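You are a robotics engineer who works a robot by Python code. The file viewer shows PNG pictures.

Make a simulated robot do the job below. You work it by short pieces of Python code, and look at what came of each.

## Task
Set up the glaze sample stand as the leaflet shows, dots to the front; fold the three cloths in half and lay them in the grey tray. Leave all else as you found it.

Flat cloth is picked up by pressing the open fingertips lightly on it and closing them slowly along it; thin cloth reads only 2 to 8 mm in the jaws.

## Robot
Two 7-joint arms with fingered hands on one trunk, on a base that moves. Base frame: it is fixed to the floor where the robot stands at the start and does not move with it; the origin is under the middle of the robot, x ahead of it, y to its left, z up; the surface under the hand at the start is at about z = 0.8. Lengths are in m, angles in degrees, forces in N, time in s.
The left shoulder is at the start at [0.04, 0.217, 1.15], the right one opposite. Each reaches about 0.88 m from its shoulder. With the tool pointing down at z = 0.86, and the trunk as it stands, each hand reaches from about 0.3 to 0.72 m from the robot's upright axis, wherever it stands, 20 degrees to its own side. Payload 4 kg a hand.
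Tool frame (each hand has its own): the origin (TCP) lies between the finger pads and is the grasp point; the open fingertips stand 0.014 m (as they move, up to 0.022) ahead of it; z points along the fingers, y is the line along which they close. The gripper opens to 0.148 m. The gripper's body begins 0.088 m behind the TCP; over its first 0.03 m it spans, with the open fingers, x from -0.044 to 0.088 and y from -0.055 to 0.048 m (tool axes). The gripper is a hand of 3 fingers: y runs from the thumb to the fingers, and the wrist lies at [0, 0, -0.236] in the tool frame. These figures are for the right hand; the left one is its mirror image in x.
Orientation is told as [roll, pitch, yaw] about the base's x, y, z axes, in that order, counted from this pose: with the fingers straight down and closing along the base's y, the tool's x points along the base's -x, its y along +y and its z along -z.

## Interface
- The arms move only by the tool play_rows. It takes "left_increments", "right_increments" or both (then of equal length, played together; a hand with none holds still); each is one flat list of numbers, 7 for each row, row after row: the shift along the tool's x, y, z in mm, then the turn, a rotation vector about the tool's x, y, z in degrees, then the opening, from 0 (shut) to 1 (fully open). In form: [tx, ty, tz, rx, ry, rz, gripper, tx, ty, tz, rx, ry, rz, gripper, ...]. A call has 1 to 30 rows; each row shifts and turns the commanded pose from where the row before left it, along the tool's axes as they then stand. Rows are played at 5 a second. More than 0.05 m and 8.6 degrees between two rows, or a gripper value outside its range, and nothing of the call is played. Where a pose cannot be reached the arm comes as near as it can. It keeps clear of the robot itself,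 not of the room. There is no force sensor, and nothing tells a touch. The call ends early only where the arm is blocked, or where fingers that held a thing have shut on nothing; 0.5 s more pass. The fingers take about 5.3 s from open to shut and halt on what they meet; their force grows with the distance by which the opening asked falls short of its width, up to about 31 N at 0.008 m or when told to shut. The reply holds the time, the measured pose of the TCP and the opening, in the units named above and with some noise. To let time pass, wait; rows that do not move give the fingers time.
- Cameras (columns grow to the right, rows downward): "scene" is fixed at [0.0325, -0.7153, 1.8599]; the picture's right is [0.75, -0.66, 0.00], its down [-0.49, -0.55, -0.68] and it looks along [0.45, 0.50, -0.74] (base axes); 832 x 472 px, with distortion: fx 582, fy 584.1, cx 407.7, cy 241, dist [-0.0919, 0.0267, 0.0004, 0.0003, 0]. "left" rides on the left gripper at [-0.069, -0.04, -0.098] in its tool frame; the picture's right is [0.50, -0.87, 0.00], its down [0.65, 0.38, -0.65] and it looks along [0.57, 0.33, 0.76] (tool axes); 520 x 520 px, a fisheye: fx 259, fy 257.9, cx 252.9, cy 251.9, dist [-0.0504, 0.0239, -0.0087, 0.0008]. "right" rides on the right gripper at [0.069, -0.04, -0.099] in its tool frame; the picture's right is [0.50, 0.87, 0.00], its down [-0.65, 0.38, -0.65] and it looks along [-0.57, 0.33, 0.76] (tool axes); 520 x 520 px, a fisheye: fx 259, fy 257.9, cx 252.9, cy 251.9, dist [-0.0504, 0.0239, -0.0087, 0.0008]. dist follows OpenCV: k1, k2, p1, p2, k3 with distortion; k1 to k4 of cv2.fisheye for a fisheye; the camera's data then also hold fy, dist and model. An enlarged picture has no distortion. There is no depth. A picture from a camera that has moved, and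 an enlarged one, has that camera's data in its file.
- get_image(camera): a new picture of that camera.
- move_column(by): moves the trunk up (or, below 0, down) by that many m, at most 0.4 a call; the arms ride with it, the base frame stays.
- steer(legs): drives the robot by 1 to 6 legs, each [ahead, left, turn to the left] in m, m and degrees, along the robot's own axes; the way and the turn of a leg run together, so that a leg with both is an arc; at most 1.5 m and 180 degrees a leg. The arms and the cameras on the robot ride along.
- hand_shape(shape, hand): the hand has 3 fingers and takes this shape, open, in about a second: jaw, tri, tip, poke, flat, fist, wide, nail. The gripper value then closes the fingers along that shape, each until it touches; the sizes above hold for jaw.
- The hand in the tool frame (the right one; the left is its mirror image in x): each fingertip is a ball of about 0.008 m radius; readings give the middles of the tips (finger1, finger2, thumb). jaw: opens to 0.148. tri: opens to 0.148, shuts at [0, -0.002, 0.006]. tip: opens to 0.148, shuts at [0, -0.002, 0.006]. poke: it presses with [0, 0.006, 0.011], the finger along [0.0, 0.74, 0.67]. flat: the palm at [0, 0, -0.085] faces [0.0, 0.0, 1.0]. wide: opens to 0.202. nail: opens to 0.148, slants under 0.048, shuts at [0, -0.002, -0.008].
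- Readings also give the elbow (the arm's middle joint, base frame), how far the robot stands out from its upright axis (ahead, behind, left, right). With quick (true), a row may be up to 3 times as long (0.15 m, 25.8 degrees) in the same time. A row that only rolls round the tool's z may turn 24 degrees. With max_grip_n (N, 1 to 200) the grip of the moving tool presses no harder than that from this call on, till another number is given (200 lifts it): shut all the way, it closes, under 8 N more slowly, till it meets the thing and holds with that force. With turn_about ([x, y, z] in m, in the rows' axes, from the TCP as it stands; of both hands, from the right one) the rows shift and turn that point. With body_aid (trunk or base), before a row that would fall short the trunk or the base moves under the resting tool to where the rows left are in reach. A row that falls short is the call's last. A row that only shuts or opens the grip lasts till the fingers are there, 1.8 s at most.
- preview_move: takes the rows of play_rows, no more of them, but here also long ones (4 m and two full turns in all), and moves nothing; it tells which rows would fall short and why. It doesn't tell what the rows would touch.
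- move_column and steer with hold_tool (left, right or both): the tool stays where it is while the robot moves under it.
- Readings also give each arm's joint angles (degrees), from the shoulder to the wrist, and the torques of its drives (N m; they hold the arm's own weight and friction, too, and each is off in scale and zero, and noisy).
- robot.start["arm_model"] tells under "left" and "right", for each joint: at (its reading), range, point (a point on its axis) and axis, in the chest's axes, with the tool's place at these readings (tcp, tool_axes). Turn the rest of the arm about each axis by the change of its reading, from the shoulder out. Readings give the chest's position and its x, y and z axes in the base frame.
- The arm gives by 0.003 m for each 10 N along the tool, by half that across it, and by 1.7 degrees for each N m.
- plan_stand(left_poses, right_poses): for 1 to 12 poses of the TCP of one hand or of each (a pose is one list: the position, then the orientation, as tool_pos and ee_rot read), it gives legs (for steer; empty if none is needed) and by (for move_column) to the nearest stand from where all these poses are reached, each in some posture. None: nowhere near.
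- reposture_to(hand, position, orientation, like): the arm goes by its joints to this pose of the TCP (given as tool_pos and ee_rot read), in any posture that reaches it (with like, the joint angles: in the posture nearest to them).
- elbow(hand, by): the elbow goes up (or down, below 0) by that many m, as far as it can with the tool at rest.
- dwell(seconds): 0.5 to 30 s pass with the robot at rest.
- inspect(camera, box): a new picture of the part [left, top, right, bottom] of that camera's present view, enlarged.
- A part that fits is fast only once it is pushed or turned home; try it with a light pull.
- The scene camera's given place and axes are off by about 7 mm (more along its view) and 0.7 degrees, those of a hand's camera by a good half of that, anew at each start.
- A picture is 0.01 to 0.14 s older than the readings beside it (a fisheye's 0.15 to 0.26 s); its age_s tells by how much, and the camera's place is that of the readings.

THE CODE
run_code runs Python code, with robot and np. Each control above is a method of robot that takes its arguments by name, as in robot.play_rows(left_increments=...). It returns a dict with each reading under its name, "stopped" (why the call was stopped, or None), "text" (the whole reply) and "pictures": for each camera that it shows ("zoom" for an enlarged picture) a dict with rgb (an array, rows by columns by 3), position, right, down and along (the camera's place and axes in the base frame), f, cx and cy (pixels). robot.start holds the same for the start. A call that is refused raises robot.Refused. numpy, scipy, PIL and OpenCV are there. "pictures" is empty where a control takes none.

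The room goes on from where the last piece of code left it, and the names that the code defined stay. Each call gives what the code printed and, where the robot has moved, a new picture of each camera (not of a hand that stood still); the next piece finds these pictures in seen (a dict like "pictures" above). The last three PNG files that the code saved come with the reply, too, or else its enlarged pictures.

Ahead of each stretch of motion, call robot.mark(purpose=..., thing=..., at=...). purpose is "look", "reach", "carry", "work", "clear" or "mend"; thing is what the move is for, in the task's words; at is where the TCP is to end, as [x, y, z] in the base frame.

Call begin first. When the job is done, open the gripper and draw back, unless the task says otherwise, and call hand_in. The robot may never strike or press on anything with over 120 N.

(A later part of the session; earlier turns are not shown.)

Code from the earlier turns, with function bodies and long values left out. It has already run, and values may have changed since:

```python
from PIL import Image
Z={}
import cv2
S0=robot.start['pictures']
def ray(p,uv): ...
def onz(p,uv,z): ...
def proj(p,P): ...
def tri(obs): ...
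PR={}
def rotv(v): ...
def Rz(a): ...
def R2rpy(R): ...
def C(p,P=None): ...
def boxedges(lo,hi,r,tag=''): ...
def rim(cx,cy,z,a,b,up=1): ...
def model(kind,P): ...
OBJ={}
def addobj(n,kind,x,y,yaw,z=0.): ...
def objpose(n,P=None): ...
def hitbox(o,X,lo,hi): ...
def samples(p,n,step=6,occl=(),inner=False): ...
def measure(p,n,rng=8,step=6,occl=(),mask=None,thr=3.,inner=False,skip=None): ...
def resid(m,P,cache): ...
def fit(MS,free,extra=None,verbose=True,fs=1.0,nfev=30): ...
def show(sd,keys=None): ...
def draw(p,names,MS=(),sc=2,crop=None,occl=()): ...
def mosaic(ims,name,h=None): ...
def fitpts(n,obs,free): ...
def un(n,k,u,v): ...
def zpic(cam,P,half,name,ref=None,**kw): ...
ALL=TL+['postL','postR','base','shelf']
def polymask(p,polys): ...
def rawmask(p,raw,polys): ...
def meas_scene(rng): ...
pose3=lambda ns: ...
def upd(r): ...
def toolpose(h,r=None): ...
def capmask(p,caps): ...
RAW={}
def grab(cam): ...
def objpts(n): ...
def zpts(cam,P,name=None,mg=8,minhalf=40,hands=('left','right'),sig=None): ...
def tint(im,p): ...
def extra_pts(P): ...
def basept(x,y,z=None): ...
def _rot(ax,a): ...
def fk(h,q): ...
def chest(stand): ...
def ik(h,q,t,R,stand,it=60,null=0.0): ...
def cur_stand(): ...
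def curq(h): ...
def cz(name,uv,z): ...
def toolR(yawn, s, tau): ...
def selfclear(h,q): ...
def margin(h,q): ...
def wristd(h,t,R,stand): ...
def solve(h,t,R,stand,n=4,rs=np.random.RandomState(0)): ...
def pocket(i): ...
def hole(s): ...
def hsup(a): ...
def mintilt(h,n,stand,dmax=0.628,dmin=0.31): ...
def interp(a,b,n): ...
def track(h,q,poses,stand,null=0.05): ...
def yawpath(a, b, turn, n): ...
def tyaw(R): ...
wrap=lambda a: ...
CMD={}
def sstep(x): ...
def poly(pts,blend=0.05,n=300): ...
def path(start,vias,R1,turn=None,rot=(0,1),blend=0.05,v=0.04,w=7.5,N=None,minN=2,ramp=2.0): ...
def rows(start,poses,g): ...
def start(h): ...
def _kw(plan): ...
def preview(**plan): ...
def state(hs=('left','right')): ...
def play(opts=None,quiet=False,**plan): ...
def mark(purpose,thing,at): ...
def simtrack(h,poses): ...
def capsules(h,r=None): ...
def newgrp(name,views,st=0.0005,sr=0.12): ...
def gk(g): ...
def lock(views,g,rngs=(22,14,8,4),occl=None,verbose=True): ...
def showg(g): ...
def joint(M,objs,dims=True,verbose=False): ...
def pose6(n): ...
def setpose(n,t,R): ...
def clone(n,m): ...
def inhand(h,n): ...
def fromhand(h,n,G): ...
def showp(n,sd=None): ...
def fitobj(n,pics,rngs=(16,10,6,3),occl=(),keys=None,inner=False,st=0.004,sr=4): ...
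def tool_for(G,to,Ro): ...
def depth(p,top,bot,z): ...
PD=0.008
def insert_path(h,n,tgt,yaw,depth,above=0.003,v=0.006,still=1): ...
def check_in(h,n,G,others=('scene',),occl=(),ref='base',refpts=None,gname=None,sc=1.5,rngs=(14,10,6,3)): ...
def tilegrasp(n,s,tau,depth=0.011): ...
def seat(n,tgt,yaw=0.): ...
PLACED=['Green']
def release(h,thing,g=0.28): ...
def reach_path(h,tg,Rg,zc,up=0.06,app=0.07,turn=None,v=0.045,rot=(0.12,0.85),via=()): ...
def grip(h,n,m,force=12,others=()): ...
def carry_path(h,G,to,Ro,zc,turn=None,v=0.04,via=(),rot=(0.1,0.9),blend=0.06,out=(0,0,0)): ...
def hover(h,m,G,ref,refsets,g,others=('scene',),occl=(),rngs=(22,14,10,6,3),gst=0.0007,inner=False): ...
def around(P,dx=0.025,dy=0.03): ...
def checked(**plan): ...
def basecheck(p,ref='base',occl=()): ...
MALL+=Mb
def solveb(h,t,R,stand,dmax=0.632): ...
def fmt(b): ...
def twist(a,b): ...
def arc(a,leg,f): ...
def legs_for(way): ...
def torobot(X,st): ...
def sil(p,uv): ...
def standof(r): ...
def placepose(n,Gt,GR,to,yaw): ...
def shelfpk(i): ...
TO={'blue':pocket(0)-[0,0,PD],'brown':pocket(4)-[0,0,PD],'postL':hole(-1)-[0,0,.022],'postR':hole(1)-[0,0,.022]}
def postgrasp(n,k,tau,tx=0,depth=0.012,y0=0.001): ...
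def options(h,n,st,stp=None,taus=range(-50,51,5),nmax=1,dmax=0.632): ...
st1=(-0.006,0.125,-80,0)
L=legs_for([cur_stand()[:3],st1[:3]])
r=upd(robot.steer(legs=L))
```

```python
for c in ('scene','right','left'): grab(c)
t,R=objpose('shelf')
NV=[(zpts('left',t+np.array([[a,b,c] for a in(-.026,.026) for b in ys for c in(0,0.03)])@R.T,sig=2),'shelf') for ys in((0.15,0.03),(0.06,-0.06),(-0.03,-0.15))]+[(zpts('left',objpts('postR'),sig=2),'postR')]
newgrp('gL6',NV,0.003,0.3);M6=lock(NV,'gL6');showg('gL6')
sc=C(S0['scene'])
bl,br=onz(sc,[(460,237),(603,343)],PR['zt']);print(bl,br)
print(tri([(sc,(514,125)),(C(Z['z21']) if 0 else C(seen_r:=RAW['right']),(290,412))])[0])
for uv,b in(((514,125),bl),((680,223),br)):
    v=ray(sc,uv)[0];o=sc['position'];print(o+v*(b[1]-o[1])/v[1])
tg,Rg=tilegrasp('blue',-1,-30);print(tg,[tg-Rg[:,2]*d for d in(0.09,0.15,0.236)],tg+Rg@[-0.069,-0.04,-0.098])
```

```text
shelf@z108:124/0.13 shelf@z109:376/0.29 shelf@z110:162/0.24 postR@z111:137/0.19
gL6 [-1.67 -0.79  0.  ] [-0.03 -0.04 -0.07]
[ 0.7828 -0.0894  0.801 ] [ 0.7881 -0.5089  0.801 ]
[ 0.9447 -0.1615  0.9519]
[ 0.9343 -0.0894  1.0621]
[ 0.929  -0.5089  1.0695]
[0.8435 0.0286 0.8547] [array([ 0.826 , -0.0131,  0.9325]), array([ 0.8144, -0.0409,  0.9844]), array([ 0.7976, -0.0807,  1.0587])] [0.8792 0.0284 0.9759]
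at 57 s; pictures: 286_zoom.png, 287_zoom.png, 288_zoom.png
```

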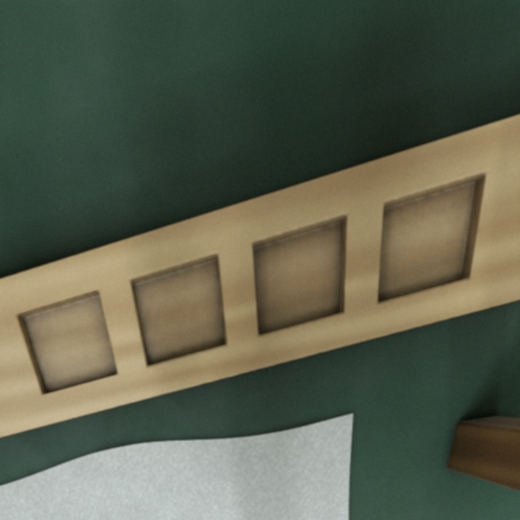

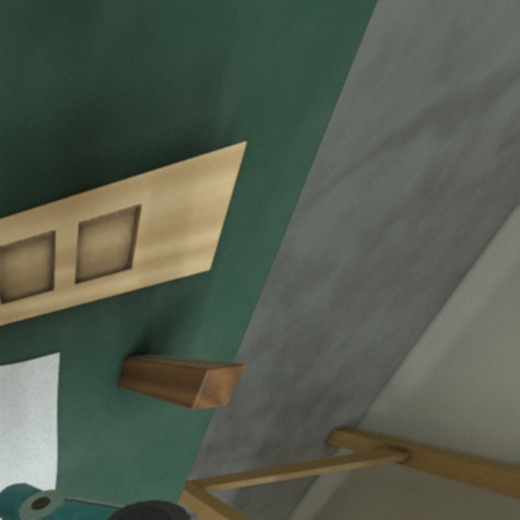

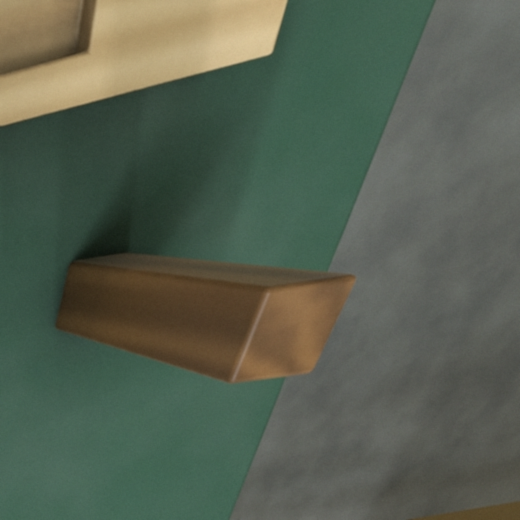

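```python
MALL+=M6
pre=tg-Rg[:,2]*0.04+[0.0015,0.0008,0]
pp=path(start('left'),[pre-Rg[:,2]*0.06+[-0.02,0,0],pre],Rg,rot=(0,0.9),v=0.04);pp+=[pp[-1]]*2
checked(left=(pp,0.28))
mark('reach','blue glaze tile',tg);play(left=(pp,0.28))
def relock(h,names,g,st=0.002):
    grab(h);NV=[(zpts(h,objpts(n),sig=2.,hands=(h,)),n) for n in names];newgrp(g,NV,st,0.2);M=lock(NV,g,(30,20,12,6,3));showg(g)
    mosaic([draw(p,[n],M,1,40,ALL) for p,n in NV],'m1.png');return M
M7=relock('left',['blue','postL','black'],'gL7')
```

```text
sim left: margin 10 selfclear 0.216 err 0.0000 q [  94.   77. -114.   44. -138.  109.   -4.]
preview 17 rows: every row is in reach
left fingertips at the last pose, as now bent (base frame): [[0.832, 0.039, 0.896], [0.82, -0.003, 0.871], [0.866, 0.005, 0.885]]
left [0.8381 0.0115 0.889 ] [-3.1, -30.2, 73.8] open 0.0403 q [81.0, 78.6, -91.6, 45.1, -149.8, 115.3, -8.0] elbow [0.579, 0.083, 1.134] err [ 0.9  0.6 -0.3] [0.24 0.11 0.09]
   tips [[-24.6, 14.4, 6.7], [24.7, 13.8, 6.2], [-0.8, -27.5, 5.9]] tq [11.99, 2.56, 3.87, -0.21, -0.34, -0.27, -0.13]
t 60.0 base [-0.0036, 0.1224, -80.0] chest [-0.0033, 0.12, 1.1496] stopped None
blue@z113:146/0.71 postL@z114:146/0.71 black@z115:49/0.41
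gL7 [-2.66 -0.25  1.  ] [-0.22 -0.33 -0.2 ]
at 60 s; pictures: scene, left, m1.png
```

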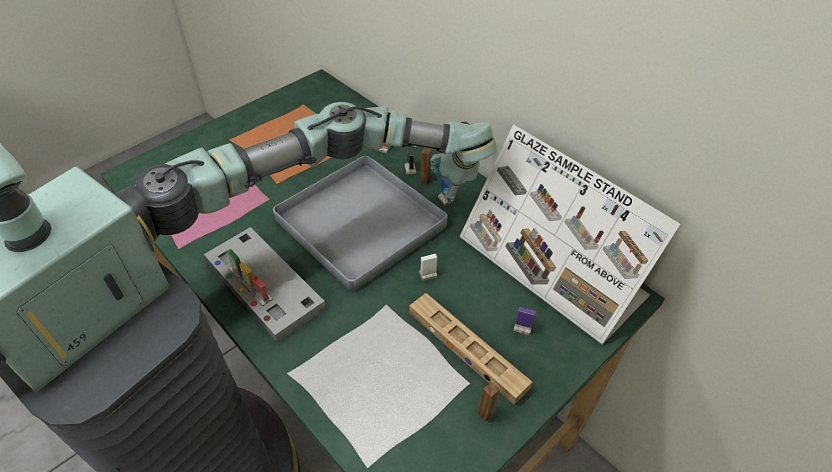

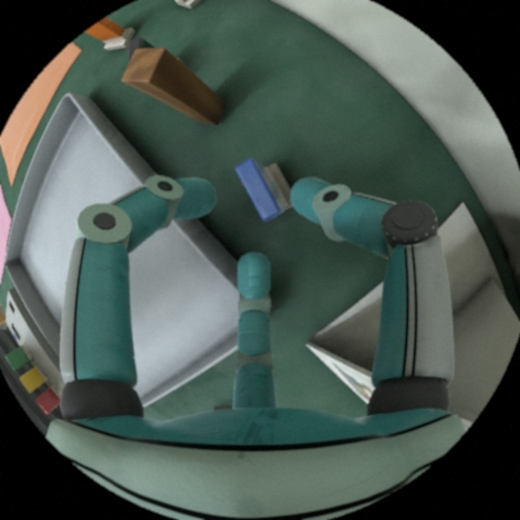

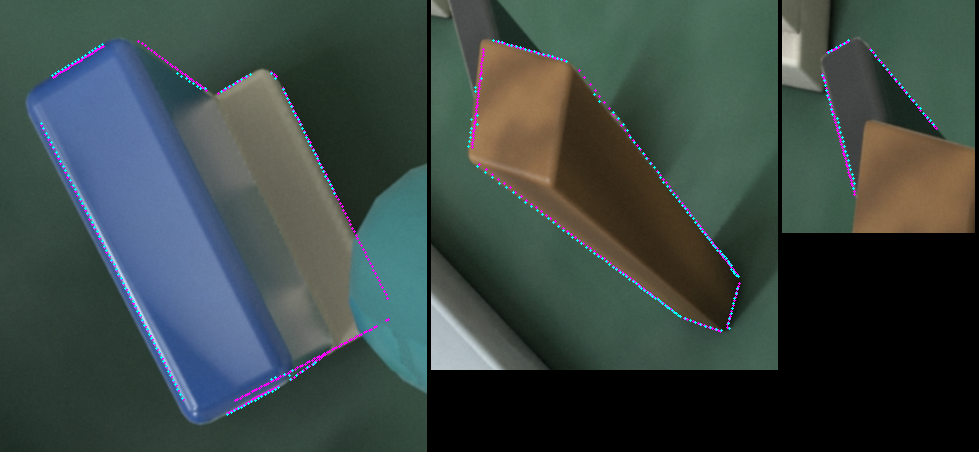

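```python
s=open('lib1.py').read()
s=s.replace("for a,b in zip(u,tg): out.append((i,mode,a,np.array([-b[1],b[0]])))",
"""u3=proj(q,Xw+1e-4*(R@(np.cross(d,-v)*mode if abs(mode)==1 else d)))-u
        for a,b,c3 in zip(u,tg,u3):
            nr=np.array([-b[1],b[0]]);out.append((i,mode,a,nr if nr@c3>=0 else -nr))""")
s=s.replace("        j=gw.argmax()\n","""        j=gw.argmax()
        if OUTER[0] and OBJ[n]=='tile' and i>=12 and abs(mode)==1 and gw[j]>0:
            cand=np.nonzero((gw>0)&(g>max(thr,OUTER[0]*g[j])))[0]
            if len(cand): j=cand[-1]
""")
a=s.index('def samples');b=s.index('def resid');OUTER=[0]
exec(s[a:b]);open('lib1b.py','w').write(s[a:b])
OUTER[0]=0.35
V7=[(m['p'],m['n']) for m in M7];M7=lock(V7,'gL7',(12,12,6,3));showg('gL7')
im0=draw(V7[0][0],['blue'],M7,1.2,40,ALL)
def toldof(g,h,t):
    # where to command so that the true tool arrives at t
    c=np.array(RAW[h]['position']);d=np.array([PR[k] for k in gk(g)[:3]])+np.cross([PR[k] for k in gk(g)[3:]],t-c);return t-d
tt=toldof('gL7','left',tg);print((tt-tg)*1000)
CMD['left']=toolpose('left')
pp=path(start('left'),[tt],Rg,v=0.014,ramp=1.5);checked(left=(pp,0.28));play(left=(pp,0.28),quiet=True)
G,im=grip('left','blue','b1');mosaic([im0,im],'m1.png')
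```

```text
blue@z113:166/0.14 postL@z114:162/0.39 black@z115:49/0.19
gL7 [-1.18 -1.12 -0.16] [ 0.12  0.03 -0.03]
[1.2559 0.7913 0.1035]
sim left: margin 17 selfclear 0.231 err 0.0000 q [  80.   78. -101.   41. -136.  104.   -3.]
preview 5 rows: every row is in reach
left fingertips at the last pose, as now bent (base frame): [[0.839, 0.056, 0.861], [0.827, 0.015, 0.836], [0.873, 0.023, 0.851]]
left [0.8449 0.0289 0.8544] [-3.5, -30.1, 74.0] open 0.0129 q [73.1, 78.8, -89.8, 43.1, -142.1, 106.5, -3.6] elbow [0.578, 0.087, 1.121] err [-0.1  0.3 -0.3] [0. 0. 0.]
   tips [[-7.6, 4.9, 4.6], [4.4, 6.3, 5.0], [0.0, -16.7, 5.8]] tq [12.01, 5.29, 3.82, -1.91, -0.44, -0.17, -0.14]
t 64.0 base [-0.0036, 0.1224, -80.0] chest [-0.0031, 0.12, 1.1496] stopped None
b1@z117:156/0.16
blue: [849.03  26.84 801.04] yaw -16.19 tilt 0.00 0.00
b1: [850.09  28.71 802.6 ] yaw -18.03 tilt 1.83 2.00 sd 0.32 0.16 0.30 0.28 0.16 0.33
G [24.9 -2.3 45.7]
at 64 s; pictures: scene, left, m1.png
```

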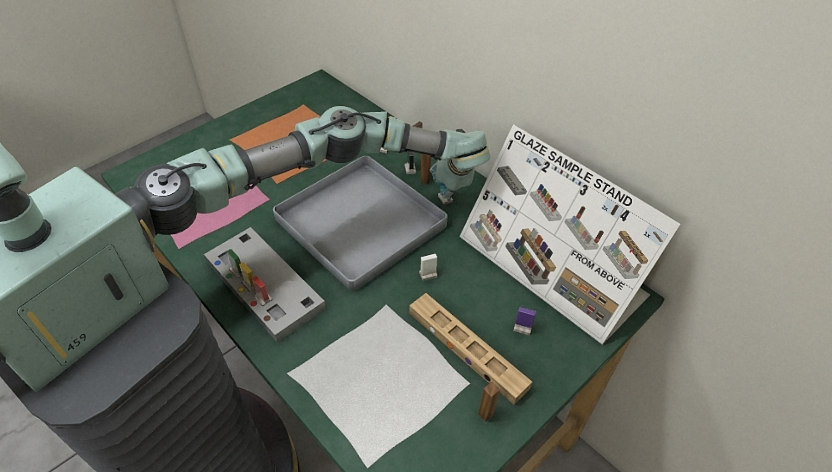

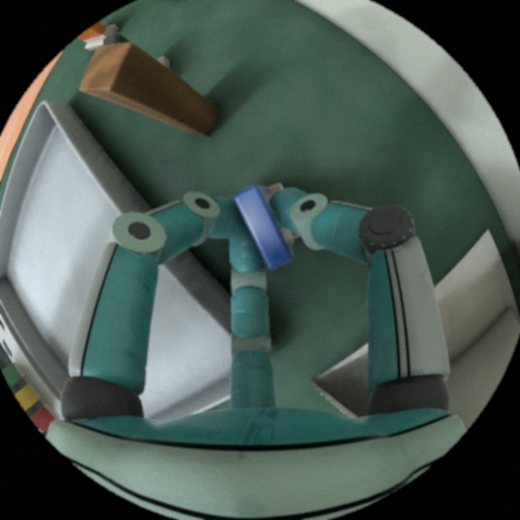

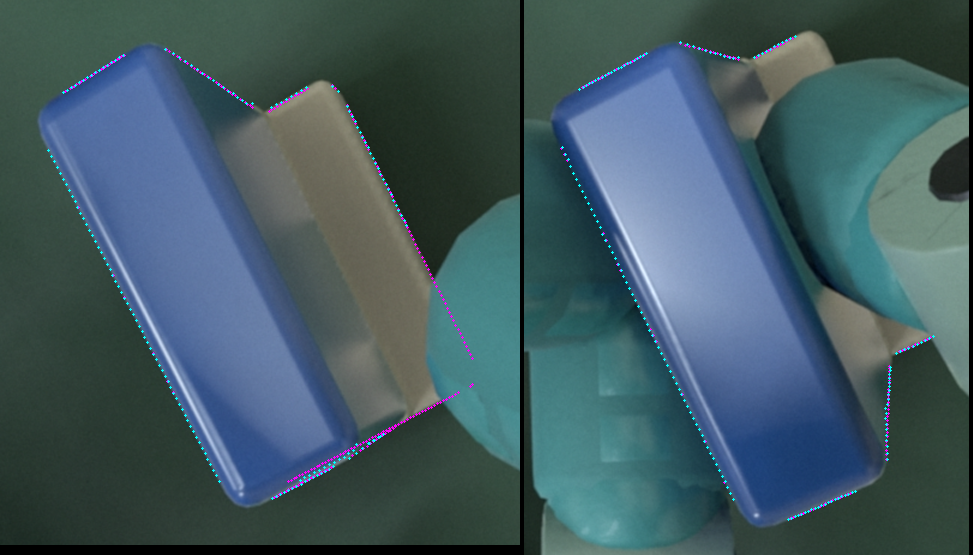

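```python
s=open('lib1b.py').read().replace("            if max(f1,f2)<0.04: continue\n","            if max(f1,f2)<0.04 and r<0.0005: continue\n");exec(s);open('lib1b.py','w').write(s)
pgrip=Z['z117'];Mg,sd=fitobj('b1',[pgrip],rngs=(10,6,3));showp('b1',sd);G=inhand('left','b1');GB=G
Image.fromarray(draw(pgrip,['b1'],Mg,1.2,30)).save('m1.png')
st=cur_stand();st2=(-0.005,0.392,-80,0);dy=np.array([st2[0]-st[0],st2[1]-st[1],0])
to=pocket(0)+[0,0,0.085]-dy
CMD['left']=toolpose('left');t1,R1=tool_for(G,to,Rz(PR['base.a']));t0,Ra=start('left')
pp=path((t0,Ra),[t0+[-0.015,-0.005,0.1],t1],R1,rot=(0.1,1),blend=0.07,v=0.04)
print(t1,R2rpy(R1),wristd('left',t1,R1,st))
checked(left=(pp,0.0))
print(fmt(solveb('left',*tool_for(G,pocket(0)-[0,0,PD],Rz(0)),st2)))
```

```text
b1@z117:167/0.19
b1: [849.96  28.75 802.64] yaw -18.03 tilt 1.87 2.13 sd 0.17 0.15 0.30 0.27 0.16 0.18
[ 0.3082 -0.0512  0.9672] [ -6.4275 -28.8601  93.4075] 0.29823800180527427
sim left: margin 1 selfclear 0.092 err 0.1011 q [-49. 133.  42. 138. -85.  93. 122.]
preview 18 rows: left hand would fall short: row 5, 6, 7, 8, 9, 10, 11, 12, 13, 14, 15, 16, 17, 18 (row 5: joint 3, 5 at its end (1 is at the shoulder); short by 0.011 m and 0.0 degrees; another posture of the arm reaches the last pose; with body_aid the robot looks for a place from which the rows are in reach)
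left fingertips at the last pose, as now bent (base frame): [[0.303, -0.041, 0.968], [0.302, -0.051, 0.961], [0.325, -0.047, 0.965]]
Traceback (most recent call last):
  File "code52", line 10, in <module>
    checked(left=(pp,0.0))
    ~~~~~~~^^^^^^^^^^^^^^^
AssertionError
at 64 s; pictures: scene, m1.png
```

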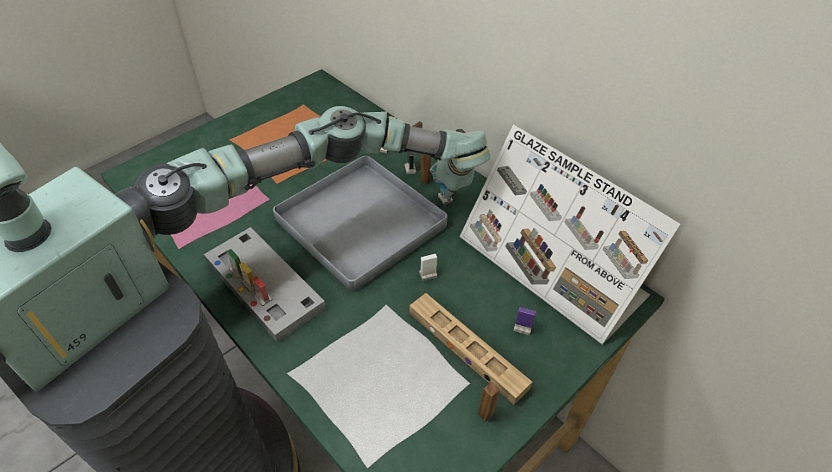

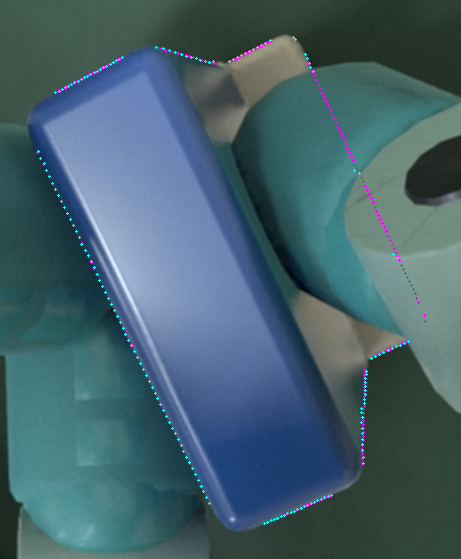

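```python
def bump(pp,rv,pw=1.0,start_=None):
    P=np.array([p[0] for p in pp]);P0=np.r_[[start_],P];s=np.cumsum(np.linalg.norm(np.diff(P0,axis=0),axis=1));s/=s[-1]
    return [(t,rotv(np.radians(rv)*np.sin(np.pi*f**pw)**1.3)@R) for (t,R),f in zip(pp,np.clip(s,0,1-1e-9))]
def maxstep(h,pp):
    r=np.array(rows(start(h),pp,0)).reshape(-1,7);return np.linalg.norm(r[:,:3],axis=1).max(),np.linalg.norm(r[:,3:6],axis=1).max()
pp0=path((t0,Ra),[t0+[-0.02,0,0.09],t1],R1,rot=(0.1,1),blend=0.07,v=0.035)
for b in(-15,-25,-30):
    pp=bump(pp0,[b,0,0],0.8,t0);print(b,maxstep('left',pp));simtrack('left',pp);r=preview(left=(pp,0.0))
print(fmt(solveb('left',*tool_for(G,pocket(0)-[0,0,PD],Rz(0)),st2)))
```

```text
-15 (np.float64(33.146116198734354), np.float64(3.1219231156452265))
sim left: margin 3 selfclear 0.092 err 0.0002 q [  88.   57.  -82.  138. -112.  138.  116.]
preview 20 rows: every row is in reach
left fingertips at the last pose, as now bent (base frame): [[0.303, -0.04, 0.968], [0.302, -0.05, 0.962], [0.325, -0.046, 0.965]]
-25 (np.float64(33.14611025263749), np.float64(5.1930194386310555))
sim left: margin 5 selfclear 0.092 err 0.0001 q [  86.   57.  -80.  138. -113.  141.  115.]
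preview 20 rows: every row is in reach
left fingertips at the last pose, as now bent (base frame): [[0.303, -0.04, 0.968], [0.302, -0.05, 0.961], [0.325, -0.046, 0.965]]
-30 (np.float64(33.14611141476478), np.float64(6.228712253748763))
sim left: margin 5 selfclear 0.092 err 0.0001 q [  85.   57.  -79.  138. -114.  141.  115.]
preview 20 rows: every row is in reach
left fingertips at the last pose, as now bent (base frame): [[0.303, -0.041, 0.968], [0.303, -0.051, 0.961], [0.325, -0.047, 0.964]]
0.019 d0.31 [85, 56, -101, 136, -117, 119, 122]
at 64 s; pictures: scene
```

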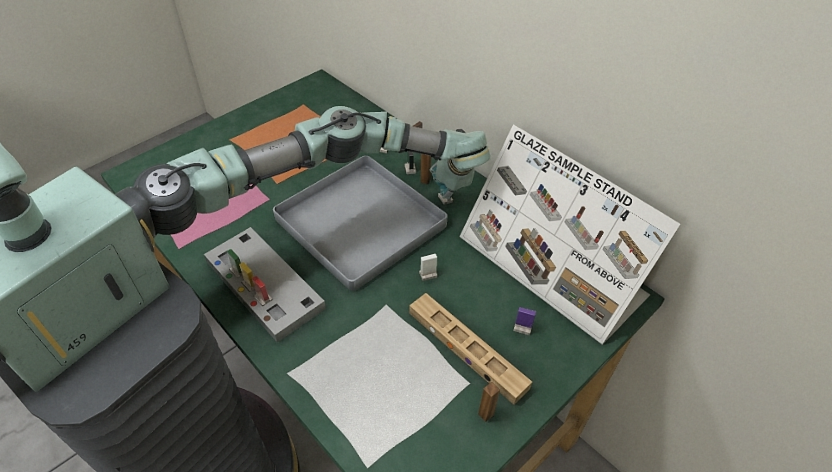

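```python
pp=bump(pp0,[-22,0,0],0.8,t0);checked(left=(pp,0.0))
mark('carry','blue glaze tile',tool_for(G,pocket(0)-[0,0,PD],Rz(0))[0])
r=play(left=(pp,0.0));assert not r['stopped']
L=legs_for([cur_stand()[:3],st2[:3]])
r=upd(robot.steer(legs=L));CMD.clear();print(r['stopped'],cur_stand());state(['left'])
```

```text
sim left: margin 5 selfclear 0.092 err 0.0001 q [  86.   57.  -80.  138. -113.  140.  115.]
preview 20 rows: every row is in reach
left fingertips at the last pose, as now bent (base frame): [[0.303, -0.041, 0.968], [0.303, -0.051, 0.961], [0.325, -0.047, 0.965]]
left [ 0.3074 -0.0498  0.9687] [-6.3, -28.8, 93.1] open 0.0123 q [81.4, 56.8, -72.9, 139.5, -116.5, 146.2, 113.1] elbow [0.538, -0.049, 1.126] err [-0.8  1.4  1.5] [-0.07  0.11 -0.25]
   tips [[-9.0, 5.1, 4.7], [3.7, 5.6, 4.3], [0.0, -18.7, 5.9]] tq [16.68, 1.64, 4.37, 0.48, 0.54, 0.31, -0.15]
t 69.1 base [-0.0036, 0.1224, -80.0] chest [-0.0047, 0.1193, 1.1496] stopped None
leg [-0.2636, 0.0467, 0.1308] gap [np.float64(0.044), np.float64(0.044), np.float64(0.044), np.float64(0.044), np.float64(0.044), np.float64(0.044), np.float64(0.044), np.float64(0.043), np.float64(0.043)]
None (np.float64(-0.0031670376475920058), np.float64(0.3879257582231598), np.float64(-80.21175174501559), np.float64(0.00039999999999995595))
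left [0.3102 0.2141 0.9687] [-6.3, -28.6, 93.0] open 0.0126 q [81.3, 56.9, -72.8, 139.7, -116.5, 146.2, 113.1] elbow [0.541, 0.214, 1.125]
   tips [[-9.6, 4.1, 3.8], [3.7, 5.6, 4.3], [0.0, -18.7, 5.9]] tq [17.99, 0.37, 5.23, -0.19, 0.46, 0.37, -0.21]
t 71.4 base [-0.0024, 0.3843, -80.3] chest [-0.0023, 0.3829, 1.1496] stopped None
at 71 s; pictures: scene, right, left
```

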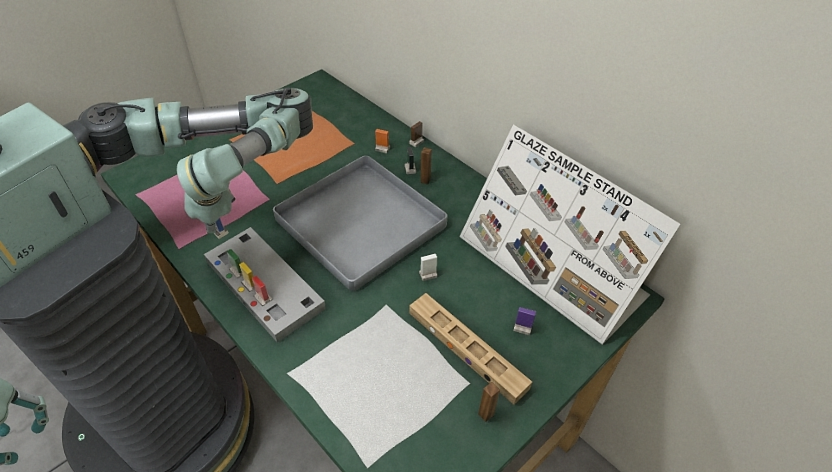

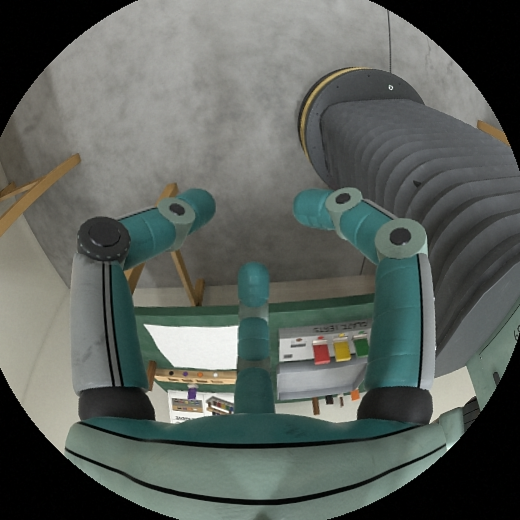

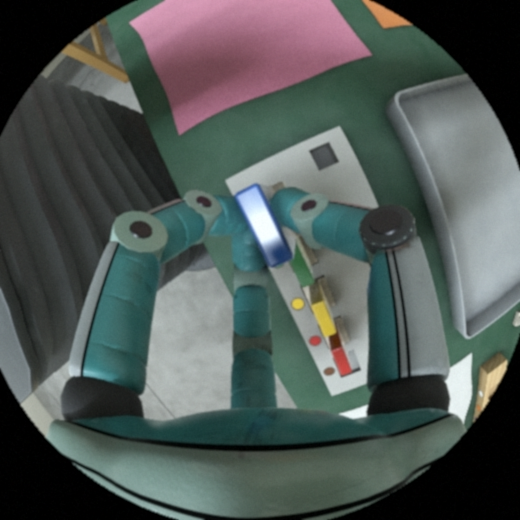

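```python
Mb,pics=hover('left','b1',G,'base',[around(hole(1),0.03,0.03),around(pocket(3),0.04,0.07),around(basept(-0.05,0.14),0.02,0.02)],'gL8',('scene','right'),gst=0.002)
print('pocket',pocket(0)*1000)
```

```text
base@z121:131/0.14 base@z122:183/0.20 base@z123:33/0.21 base@z124:40/0.16
gL8 [ 0.16 -3.08 -0.61] [0.07 0.04 0.02]
base@z126:25/0.97
gL8right [-0.12 -1.13 -0.64] [-0.04  0.02 -0.06]
b1@z124:143/0.30
b1: [317.79 211.15 917.58] yaw -0.75 tilt -0.05 0.62
b1@z124:149/0.32 b1@z125:51/0.66 b1@z126:5/1.75
b1: [318.86 211.14 917.56] yaw -0.74 tilt -0.06 -0.37 sd 0.16 0.15 0.37 0.27 0.16 0.20
pocket [314.3838 216.193  830.6879]
at 71 s; pictures: m1.png
```

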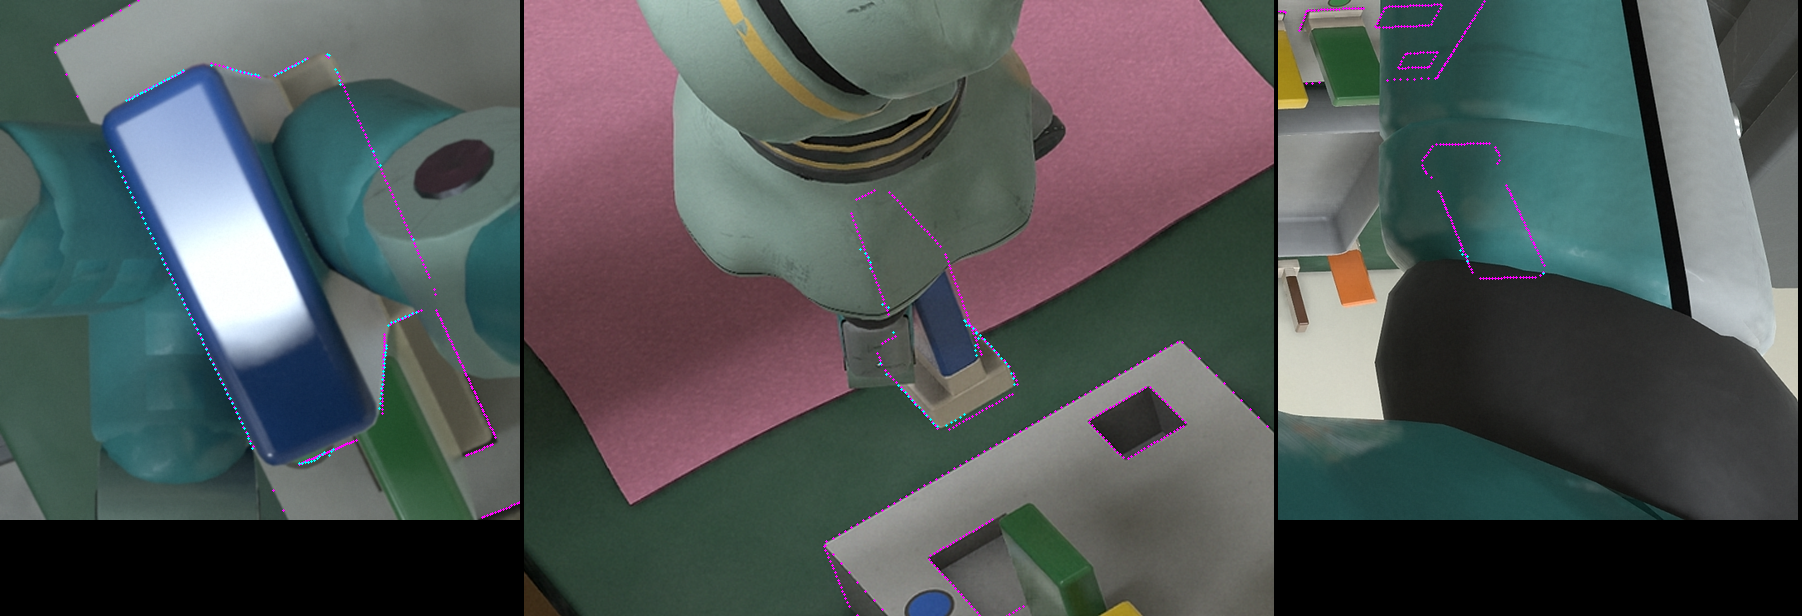

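```python
def truetool(h,g):
    t,R=toolpose(h);c=np.array(RAW[h]['position']);Q=rotv([PR[k] for k in gk(g)[3:]])
    return c+Q@(t-c)+[PR[k] for k in gk(g)[:3]],Q@R
def inhand_g(h,n,g):
    t,R=truetool(h,g);to,Ro=objpose(n);return R.T@(to-t),R.T@Ro
G=inhand_g('left','b1','gL8');print(G[0]*1000,GB[0]*1000)
CMD['left']=toolpose('left');t1,R1=tool_for(G,pocket(0)+[0,0.001,0.012],Rz(PR['base.a']))
pp=path(start('left'),[t1],R1,v=0.02,ramp=1.5);pp+=[pp[-1]]*2
checked(left=(pp,0.0));play(left=(pp,0.0))
Mb,pics=hover('left','b1',G,'base',[around(hole(1),0.03,0.03),around(pocket(3),0.04,0.07),around(basept(-0.05,0.14),0.02,0.02)],'gL9',('scene',),gst=0.002)
print('pocket',pocket(0)*1000)
```

```text
[24.6502 -3.6909 44.7861] [24.8714 -2.1235 45.6211]
sim left: margin 5 selfclear 0.086 err 0.0000 q [  85.   57.  -96.  138. -116.  122.  122.]
preview 8 rows: every row is in reach
left fingertips at the last pose, as now bent (base frame): [[0.302, 0.226, 0.894], [0.302, 0.215, 0.886], [0.325, 0.219, 0.89]]
left [0.3062 0.2154 0.8926] [-5.9, -28.7, 93.3] open 0.0126 q [70.4, 57.2, -78.0, 139.6, -125.7, 137.5, 116.1] elbow [0.54, 0.224, 1.082] err [ 0.1 -1.7 -0.7] [-0.04 -0.05 -0.2 ]
   tips [[-9.6, 4.1, 3.8], [3.7, 5.6, 4.3], [0.0, -18.7, 5.9]] tq [15.95, 1.37, 4.68, 2.46, 0.55, 0.33, -0.09]
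t 73.1 base [-0.0023, 0.3842, -80.3] chest [-0.0022, 0.3813, 1.1496] stopped None
base@z129:130/0.20 base@z130:92/0.27 base@z131:29/0.29 base@z132:53/1.66
gL9 [0.48 0.99 1.07] [-0.06  0.1   0.03]
b1@z132:142/0.79
b1: [314.77 216.4  841.74] yaw -1.91 tilt -0.13 0.66
b1@z132:142/0.83 b1@z133:54/1.40
b1: [314.72 216.38 841.63] yaw -2.02 tilt -0.15 0.68 sd 0.16 0.18 0.32 0.30 0.18 0.19
pocket [314.3838 216.193  830.6879]
at 73 s; pictures: scene, left, m1.png
```

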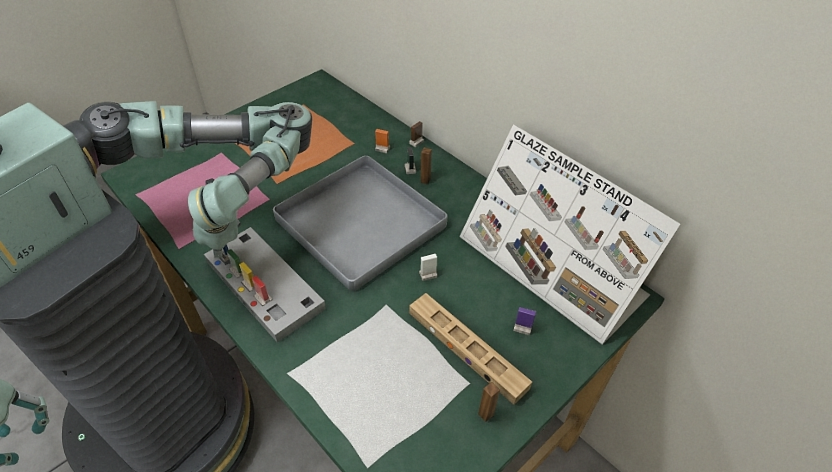

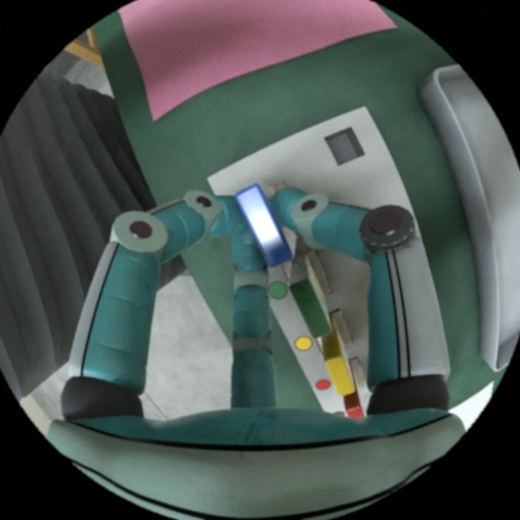

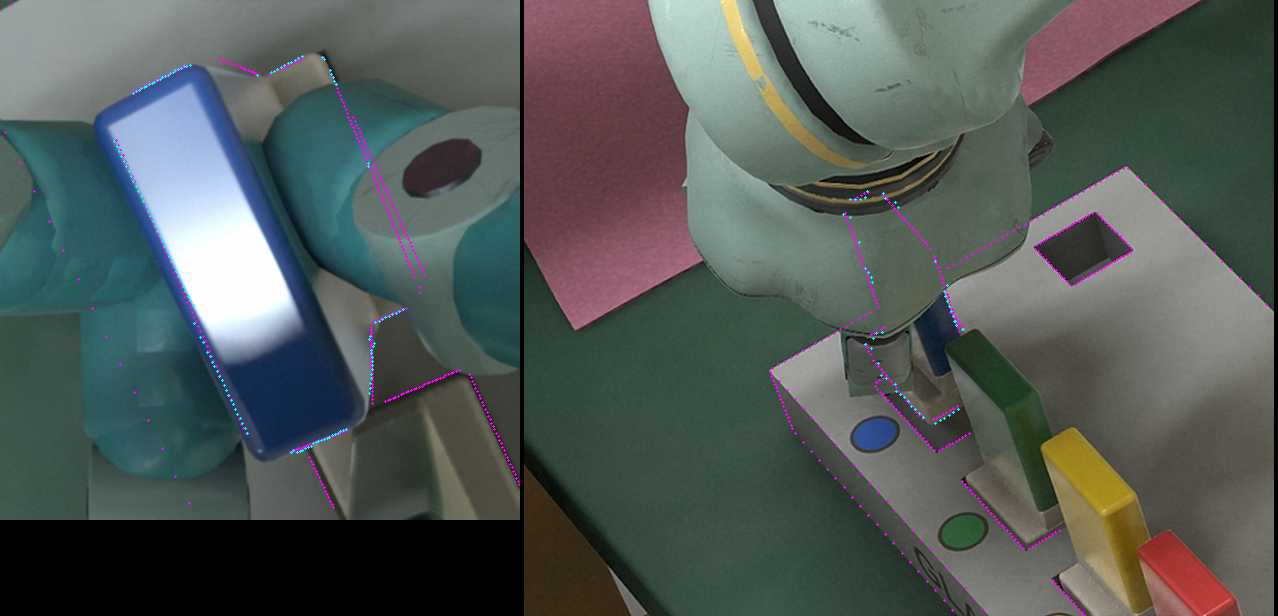

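```python
s=open('lib1b.py').read()
s=s.replace("    im=p['g'];","""    if 'g2' not in p:
        lg=np.log(cv2.GaussianBlur(p['rgb'].astype(np.float32),(0,0),1.0)+12);p['g2']=(80*(lg-0.8*lg.mean(2,keepdims=True))).astype(np.float32)
    im=p['g'];""")
s=s.replace("pf=cv2.remap(im,","pf=cv2.remap(p['g2'] if (CHROMA[0] and OBJ[n]=='tile' and i>=12) else im,")
CHROMA=[True];exec(s);open('lib1b.py','w').write(s)
pics[1]['mask']=polymask(pics[1],[[(100,0),(560,0),(505,228),(441,222),(414,250),(428,300),(380,312),(360,310),(330,250),(100,250)]])
pics[0]['mask']=polymask(pics[0],[[(262,150),(325,84),(380,78),(520,130),(520,370),(440,365),(405,305),(330,265)]])
OUTER[0]=0.3
t,R=truetool('left','gL9');setpose('b1',t+R@G[0],R@G[1])
Mg,sd=fitobj('b1',pics[:1],rngs=(20,14,10,6,3),occl=PLACED);showp('b1',sd)
Mg,sd=fitobj('b1',pics,rngs=(6,4,3),occl=PLACED);showp('b1',sd)
mosaic([draw(pics[0],['b1','base'],Mg,1.6,None,PLACED+['b1']),draw(pics[1],['b1','base'],Mg,5,None,PLACED+['b1'])[1000:1850,1600:2400]],'m1.png')
```

```text
b1@z132:142/0.33
b1: [315.38 216.08 841.45] yaw 0.10 tilt -0.39 -0.93 sd 0.22 0.17 0.34 0.31 0.18 0.23
b1@z132:141/0.34 b1@z133:22/1.41
b1: [315.28 216.07 841.26] yaw -0.02 tilt -0.40 -0.89 sd 0.23 0.18 0.31 0.32 0.19 0.23
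at 73 s; pictures: m1.png
```

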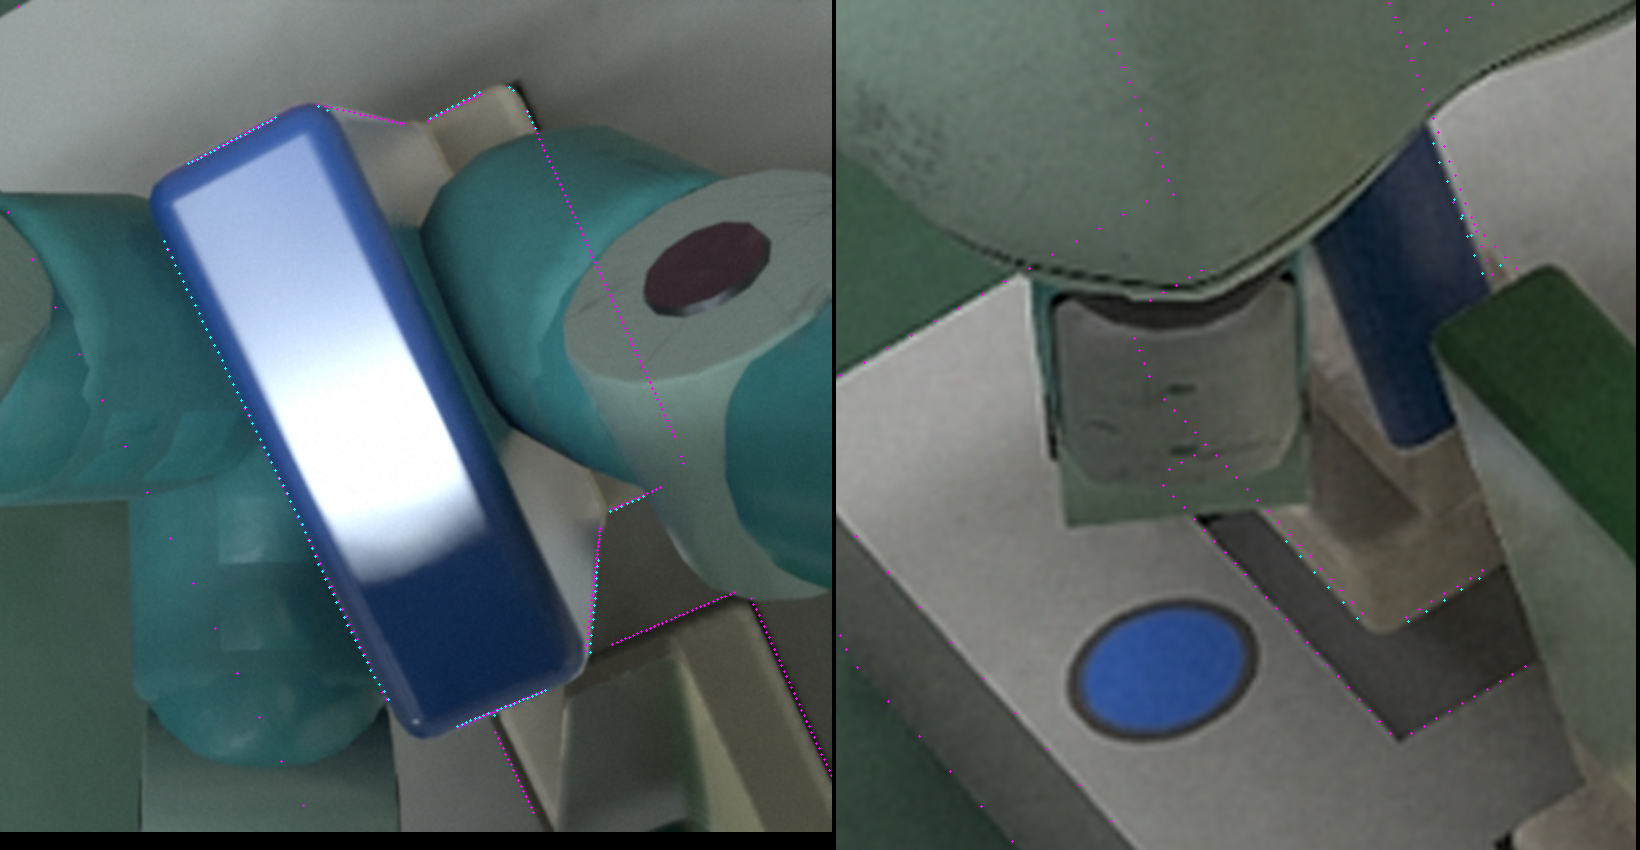

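```python
pp,G=insert_path('left','b1',pocket(0),PR['base.a'],PD+0.0007)
checked(left=(pp,0.0))
mark('carry','blue glaze tile',pp[-1][0]);play(left=(pp,0.0))
for c in('left','scene'): grab(c)
fromhand('left','b1',G);showp('b1');print('floor',(pocket(0)-[0,0,PD])*1000)
pa=zpts('left',objpts('b1'));ps=zpts('scene',objpts('b1'))
u=proj(C(ps),pocket(0))[0].astype(int)
mosaic([cv2.resize(pa['rgb'],None,fx=1.4,fy=1.4),cv2.resize(ps['rgb'][u[1]-90:u[1]+60,u[0]-80:u[0]+100],None,fx=4.5,fy=4.5,interpolation=cv2.INTER_CUBIC)],'m1.png')
```

```text
correction [ -0.9    0.12 -10.57] [ 0.4   0.89 -0.04]
sim left: margin 6 selfclear 0.087 err 0.0000 q [  79.   58.  -93.  137. -120.  123.  120.]
preview 6 rows: every row is in reach
left fingertips at the last pose, as now bent (base frame): [[0.302, 0.225, 0.875], [0.301, 0.215, 0.867], [0.324, 0.219, 0.87]]
left [0.3057 0.2158 0.8748] [-4.8, -29.1, 92.8] open 0.0129 q [67.7, 57.7, -79.0, 138.4, -127.2, 134.9, 115.4] elbow [0.541, 0.23, 1.072] err [-0.4  0.6  1.3] [-0.05  0.09  0.07]
   tips [[-9.6, 4.1, 3.8], [3.7, 5.6, 4.3], [0.0, -18.7, 5.9]] tq [14.73, 2.23, 3.91, 1.95, 0.11, 0.02, -0.13]
t 74.6 base [-0.0023, 0.3842, -80.3] chest [-0.0023, 0.3814, 1.1496] stopped None
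b1: [313.9  216.79 823.31] yaw 0.01 tilt -0.05 0.09
floor [314.3838 216.193  822.6879]
at 75 s; pictures: scene, left, m1.png
```

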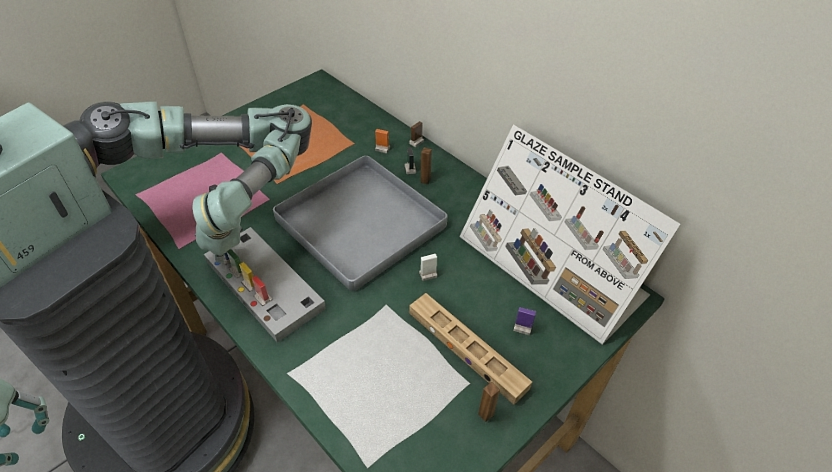

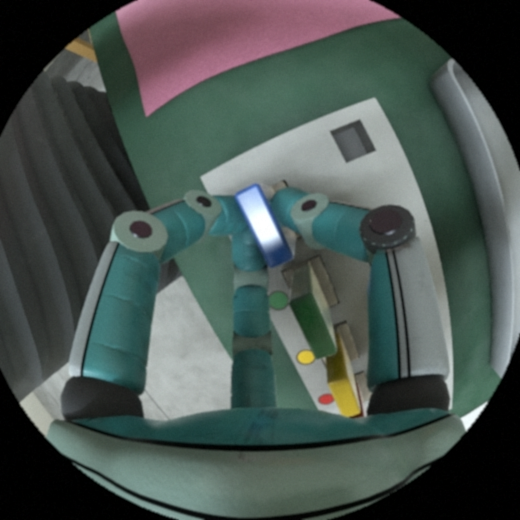

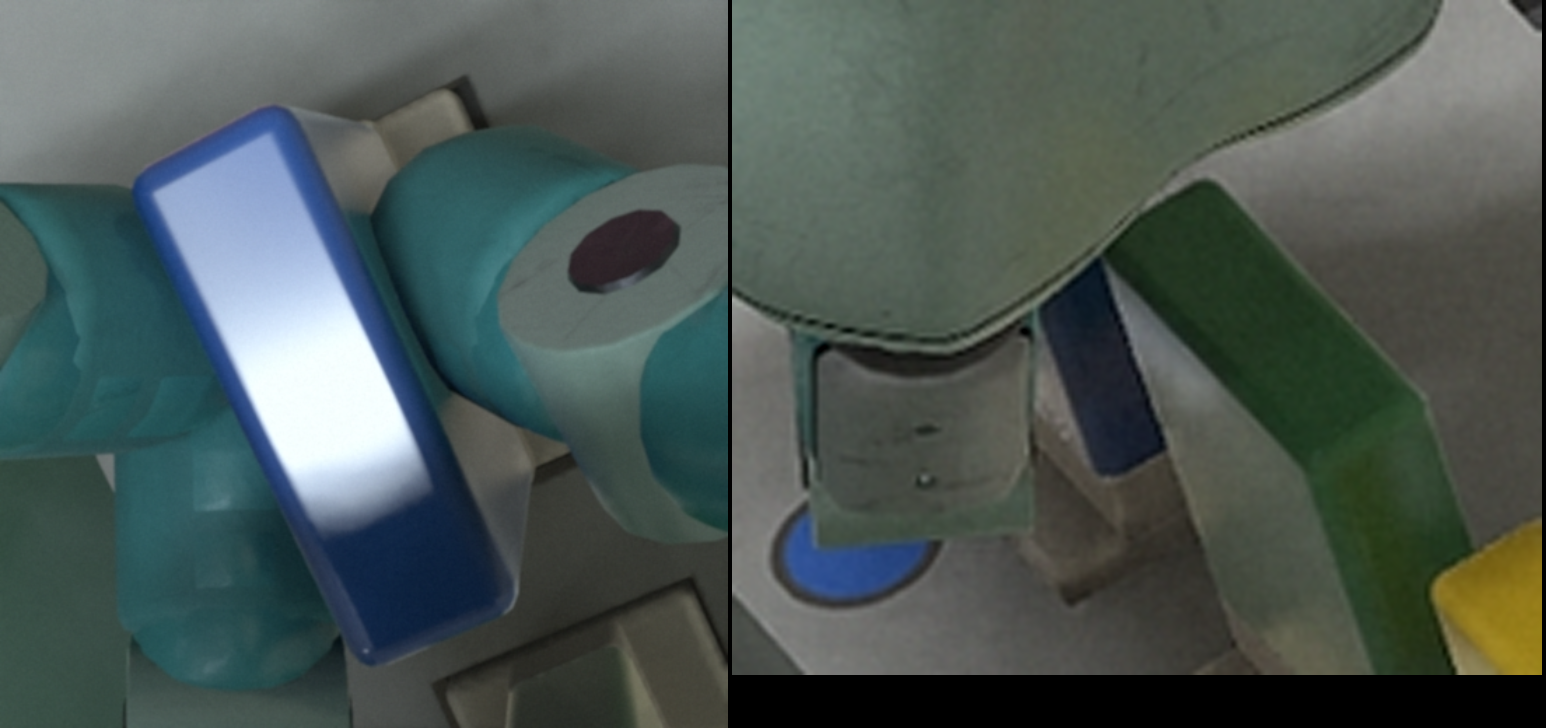

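```python
addobj('Blue','tile',0,0,0);seat('Blue',pocket(0)-[0,0,PD]);PLACED.append('Blue')
def camtool(h):
    t,R=toolpose(h);q=C(RAW[h]);o=dict(RAW[h]);o['position']=R.T@(q['position']-t)
    for k in('right','down','along'): o[k]=R.T@q[k]
    return o
ct=camtool('left');print(ct['position'])
def onplane(p,uv,n,d):
    v=ray(p,uv);o=p['position'];return o+v*((d-o@n)/(v@n))[:,None]
df=np.array([-0.866,0.5,0]);nf=np.array([-0.5,-0.866,0]);dt=np.array([0,-1.,0]);nt=np.array([-1.,0,0])
for lab,f,t in[('0.28',[(104,221),(164,187)],[(408,222),(330,196)]),('open',[(63,218),(86,162)],[(443,218),(423,160)]),('tile',[(140,230),(202,203)],[(387,228),(308,205)])]:
    X=onplane(ct,f,nf,0.010);Y=onplane(ct,t,nt,0.010);print(lab,'finger r,z',np.c_[X@df,X[:,2]].round(4).tolist(),'thumb',np.c_[Y@dt,Y[:,2]].round(4).tolist())
pw=zpts('scene',[[0.95,0.25,0.8],[1.0,0.35,0.9],[1.0,0.15,0.8]],minhalf=45);im=pw['rgb'].copy()
for x,col in((0.99,(255,0,0)),(1.0,(255,0,255))):
    for u in proj(C(pw),[[x,y,PR['zt']] for y in np.linspace(0,0.6,60)]): cv2.circle(im,tuple(int(a) for a in u),1,col,-1)
Image.fromarray(im).save('m1.png')
```

```text
[-0.0613 -0.0361 -0.0973]
0.28 finger r,z [[0.0548, -0.0425], [0.0439, -0.0124]] thumb [[0.0562, -0.0453], [0.0387, -0.0165]]
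open finger r,z [[0.0664, -0.0483], [0.0773, -0.0173]] thumb [[0.0661, -0.0498], [0.0784, -0.0194]]
tile finger r,z [[0.0435, -0.04], [0.0278, -0.0121]] thumb [[0.0497, -0.044], [0.0297, -0.0159]]
at 75 s; pictures: m1.png
```

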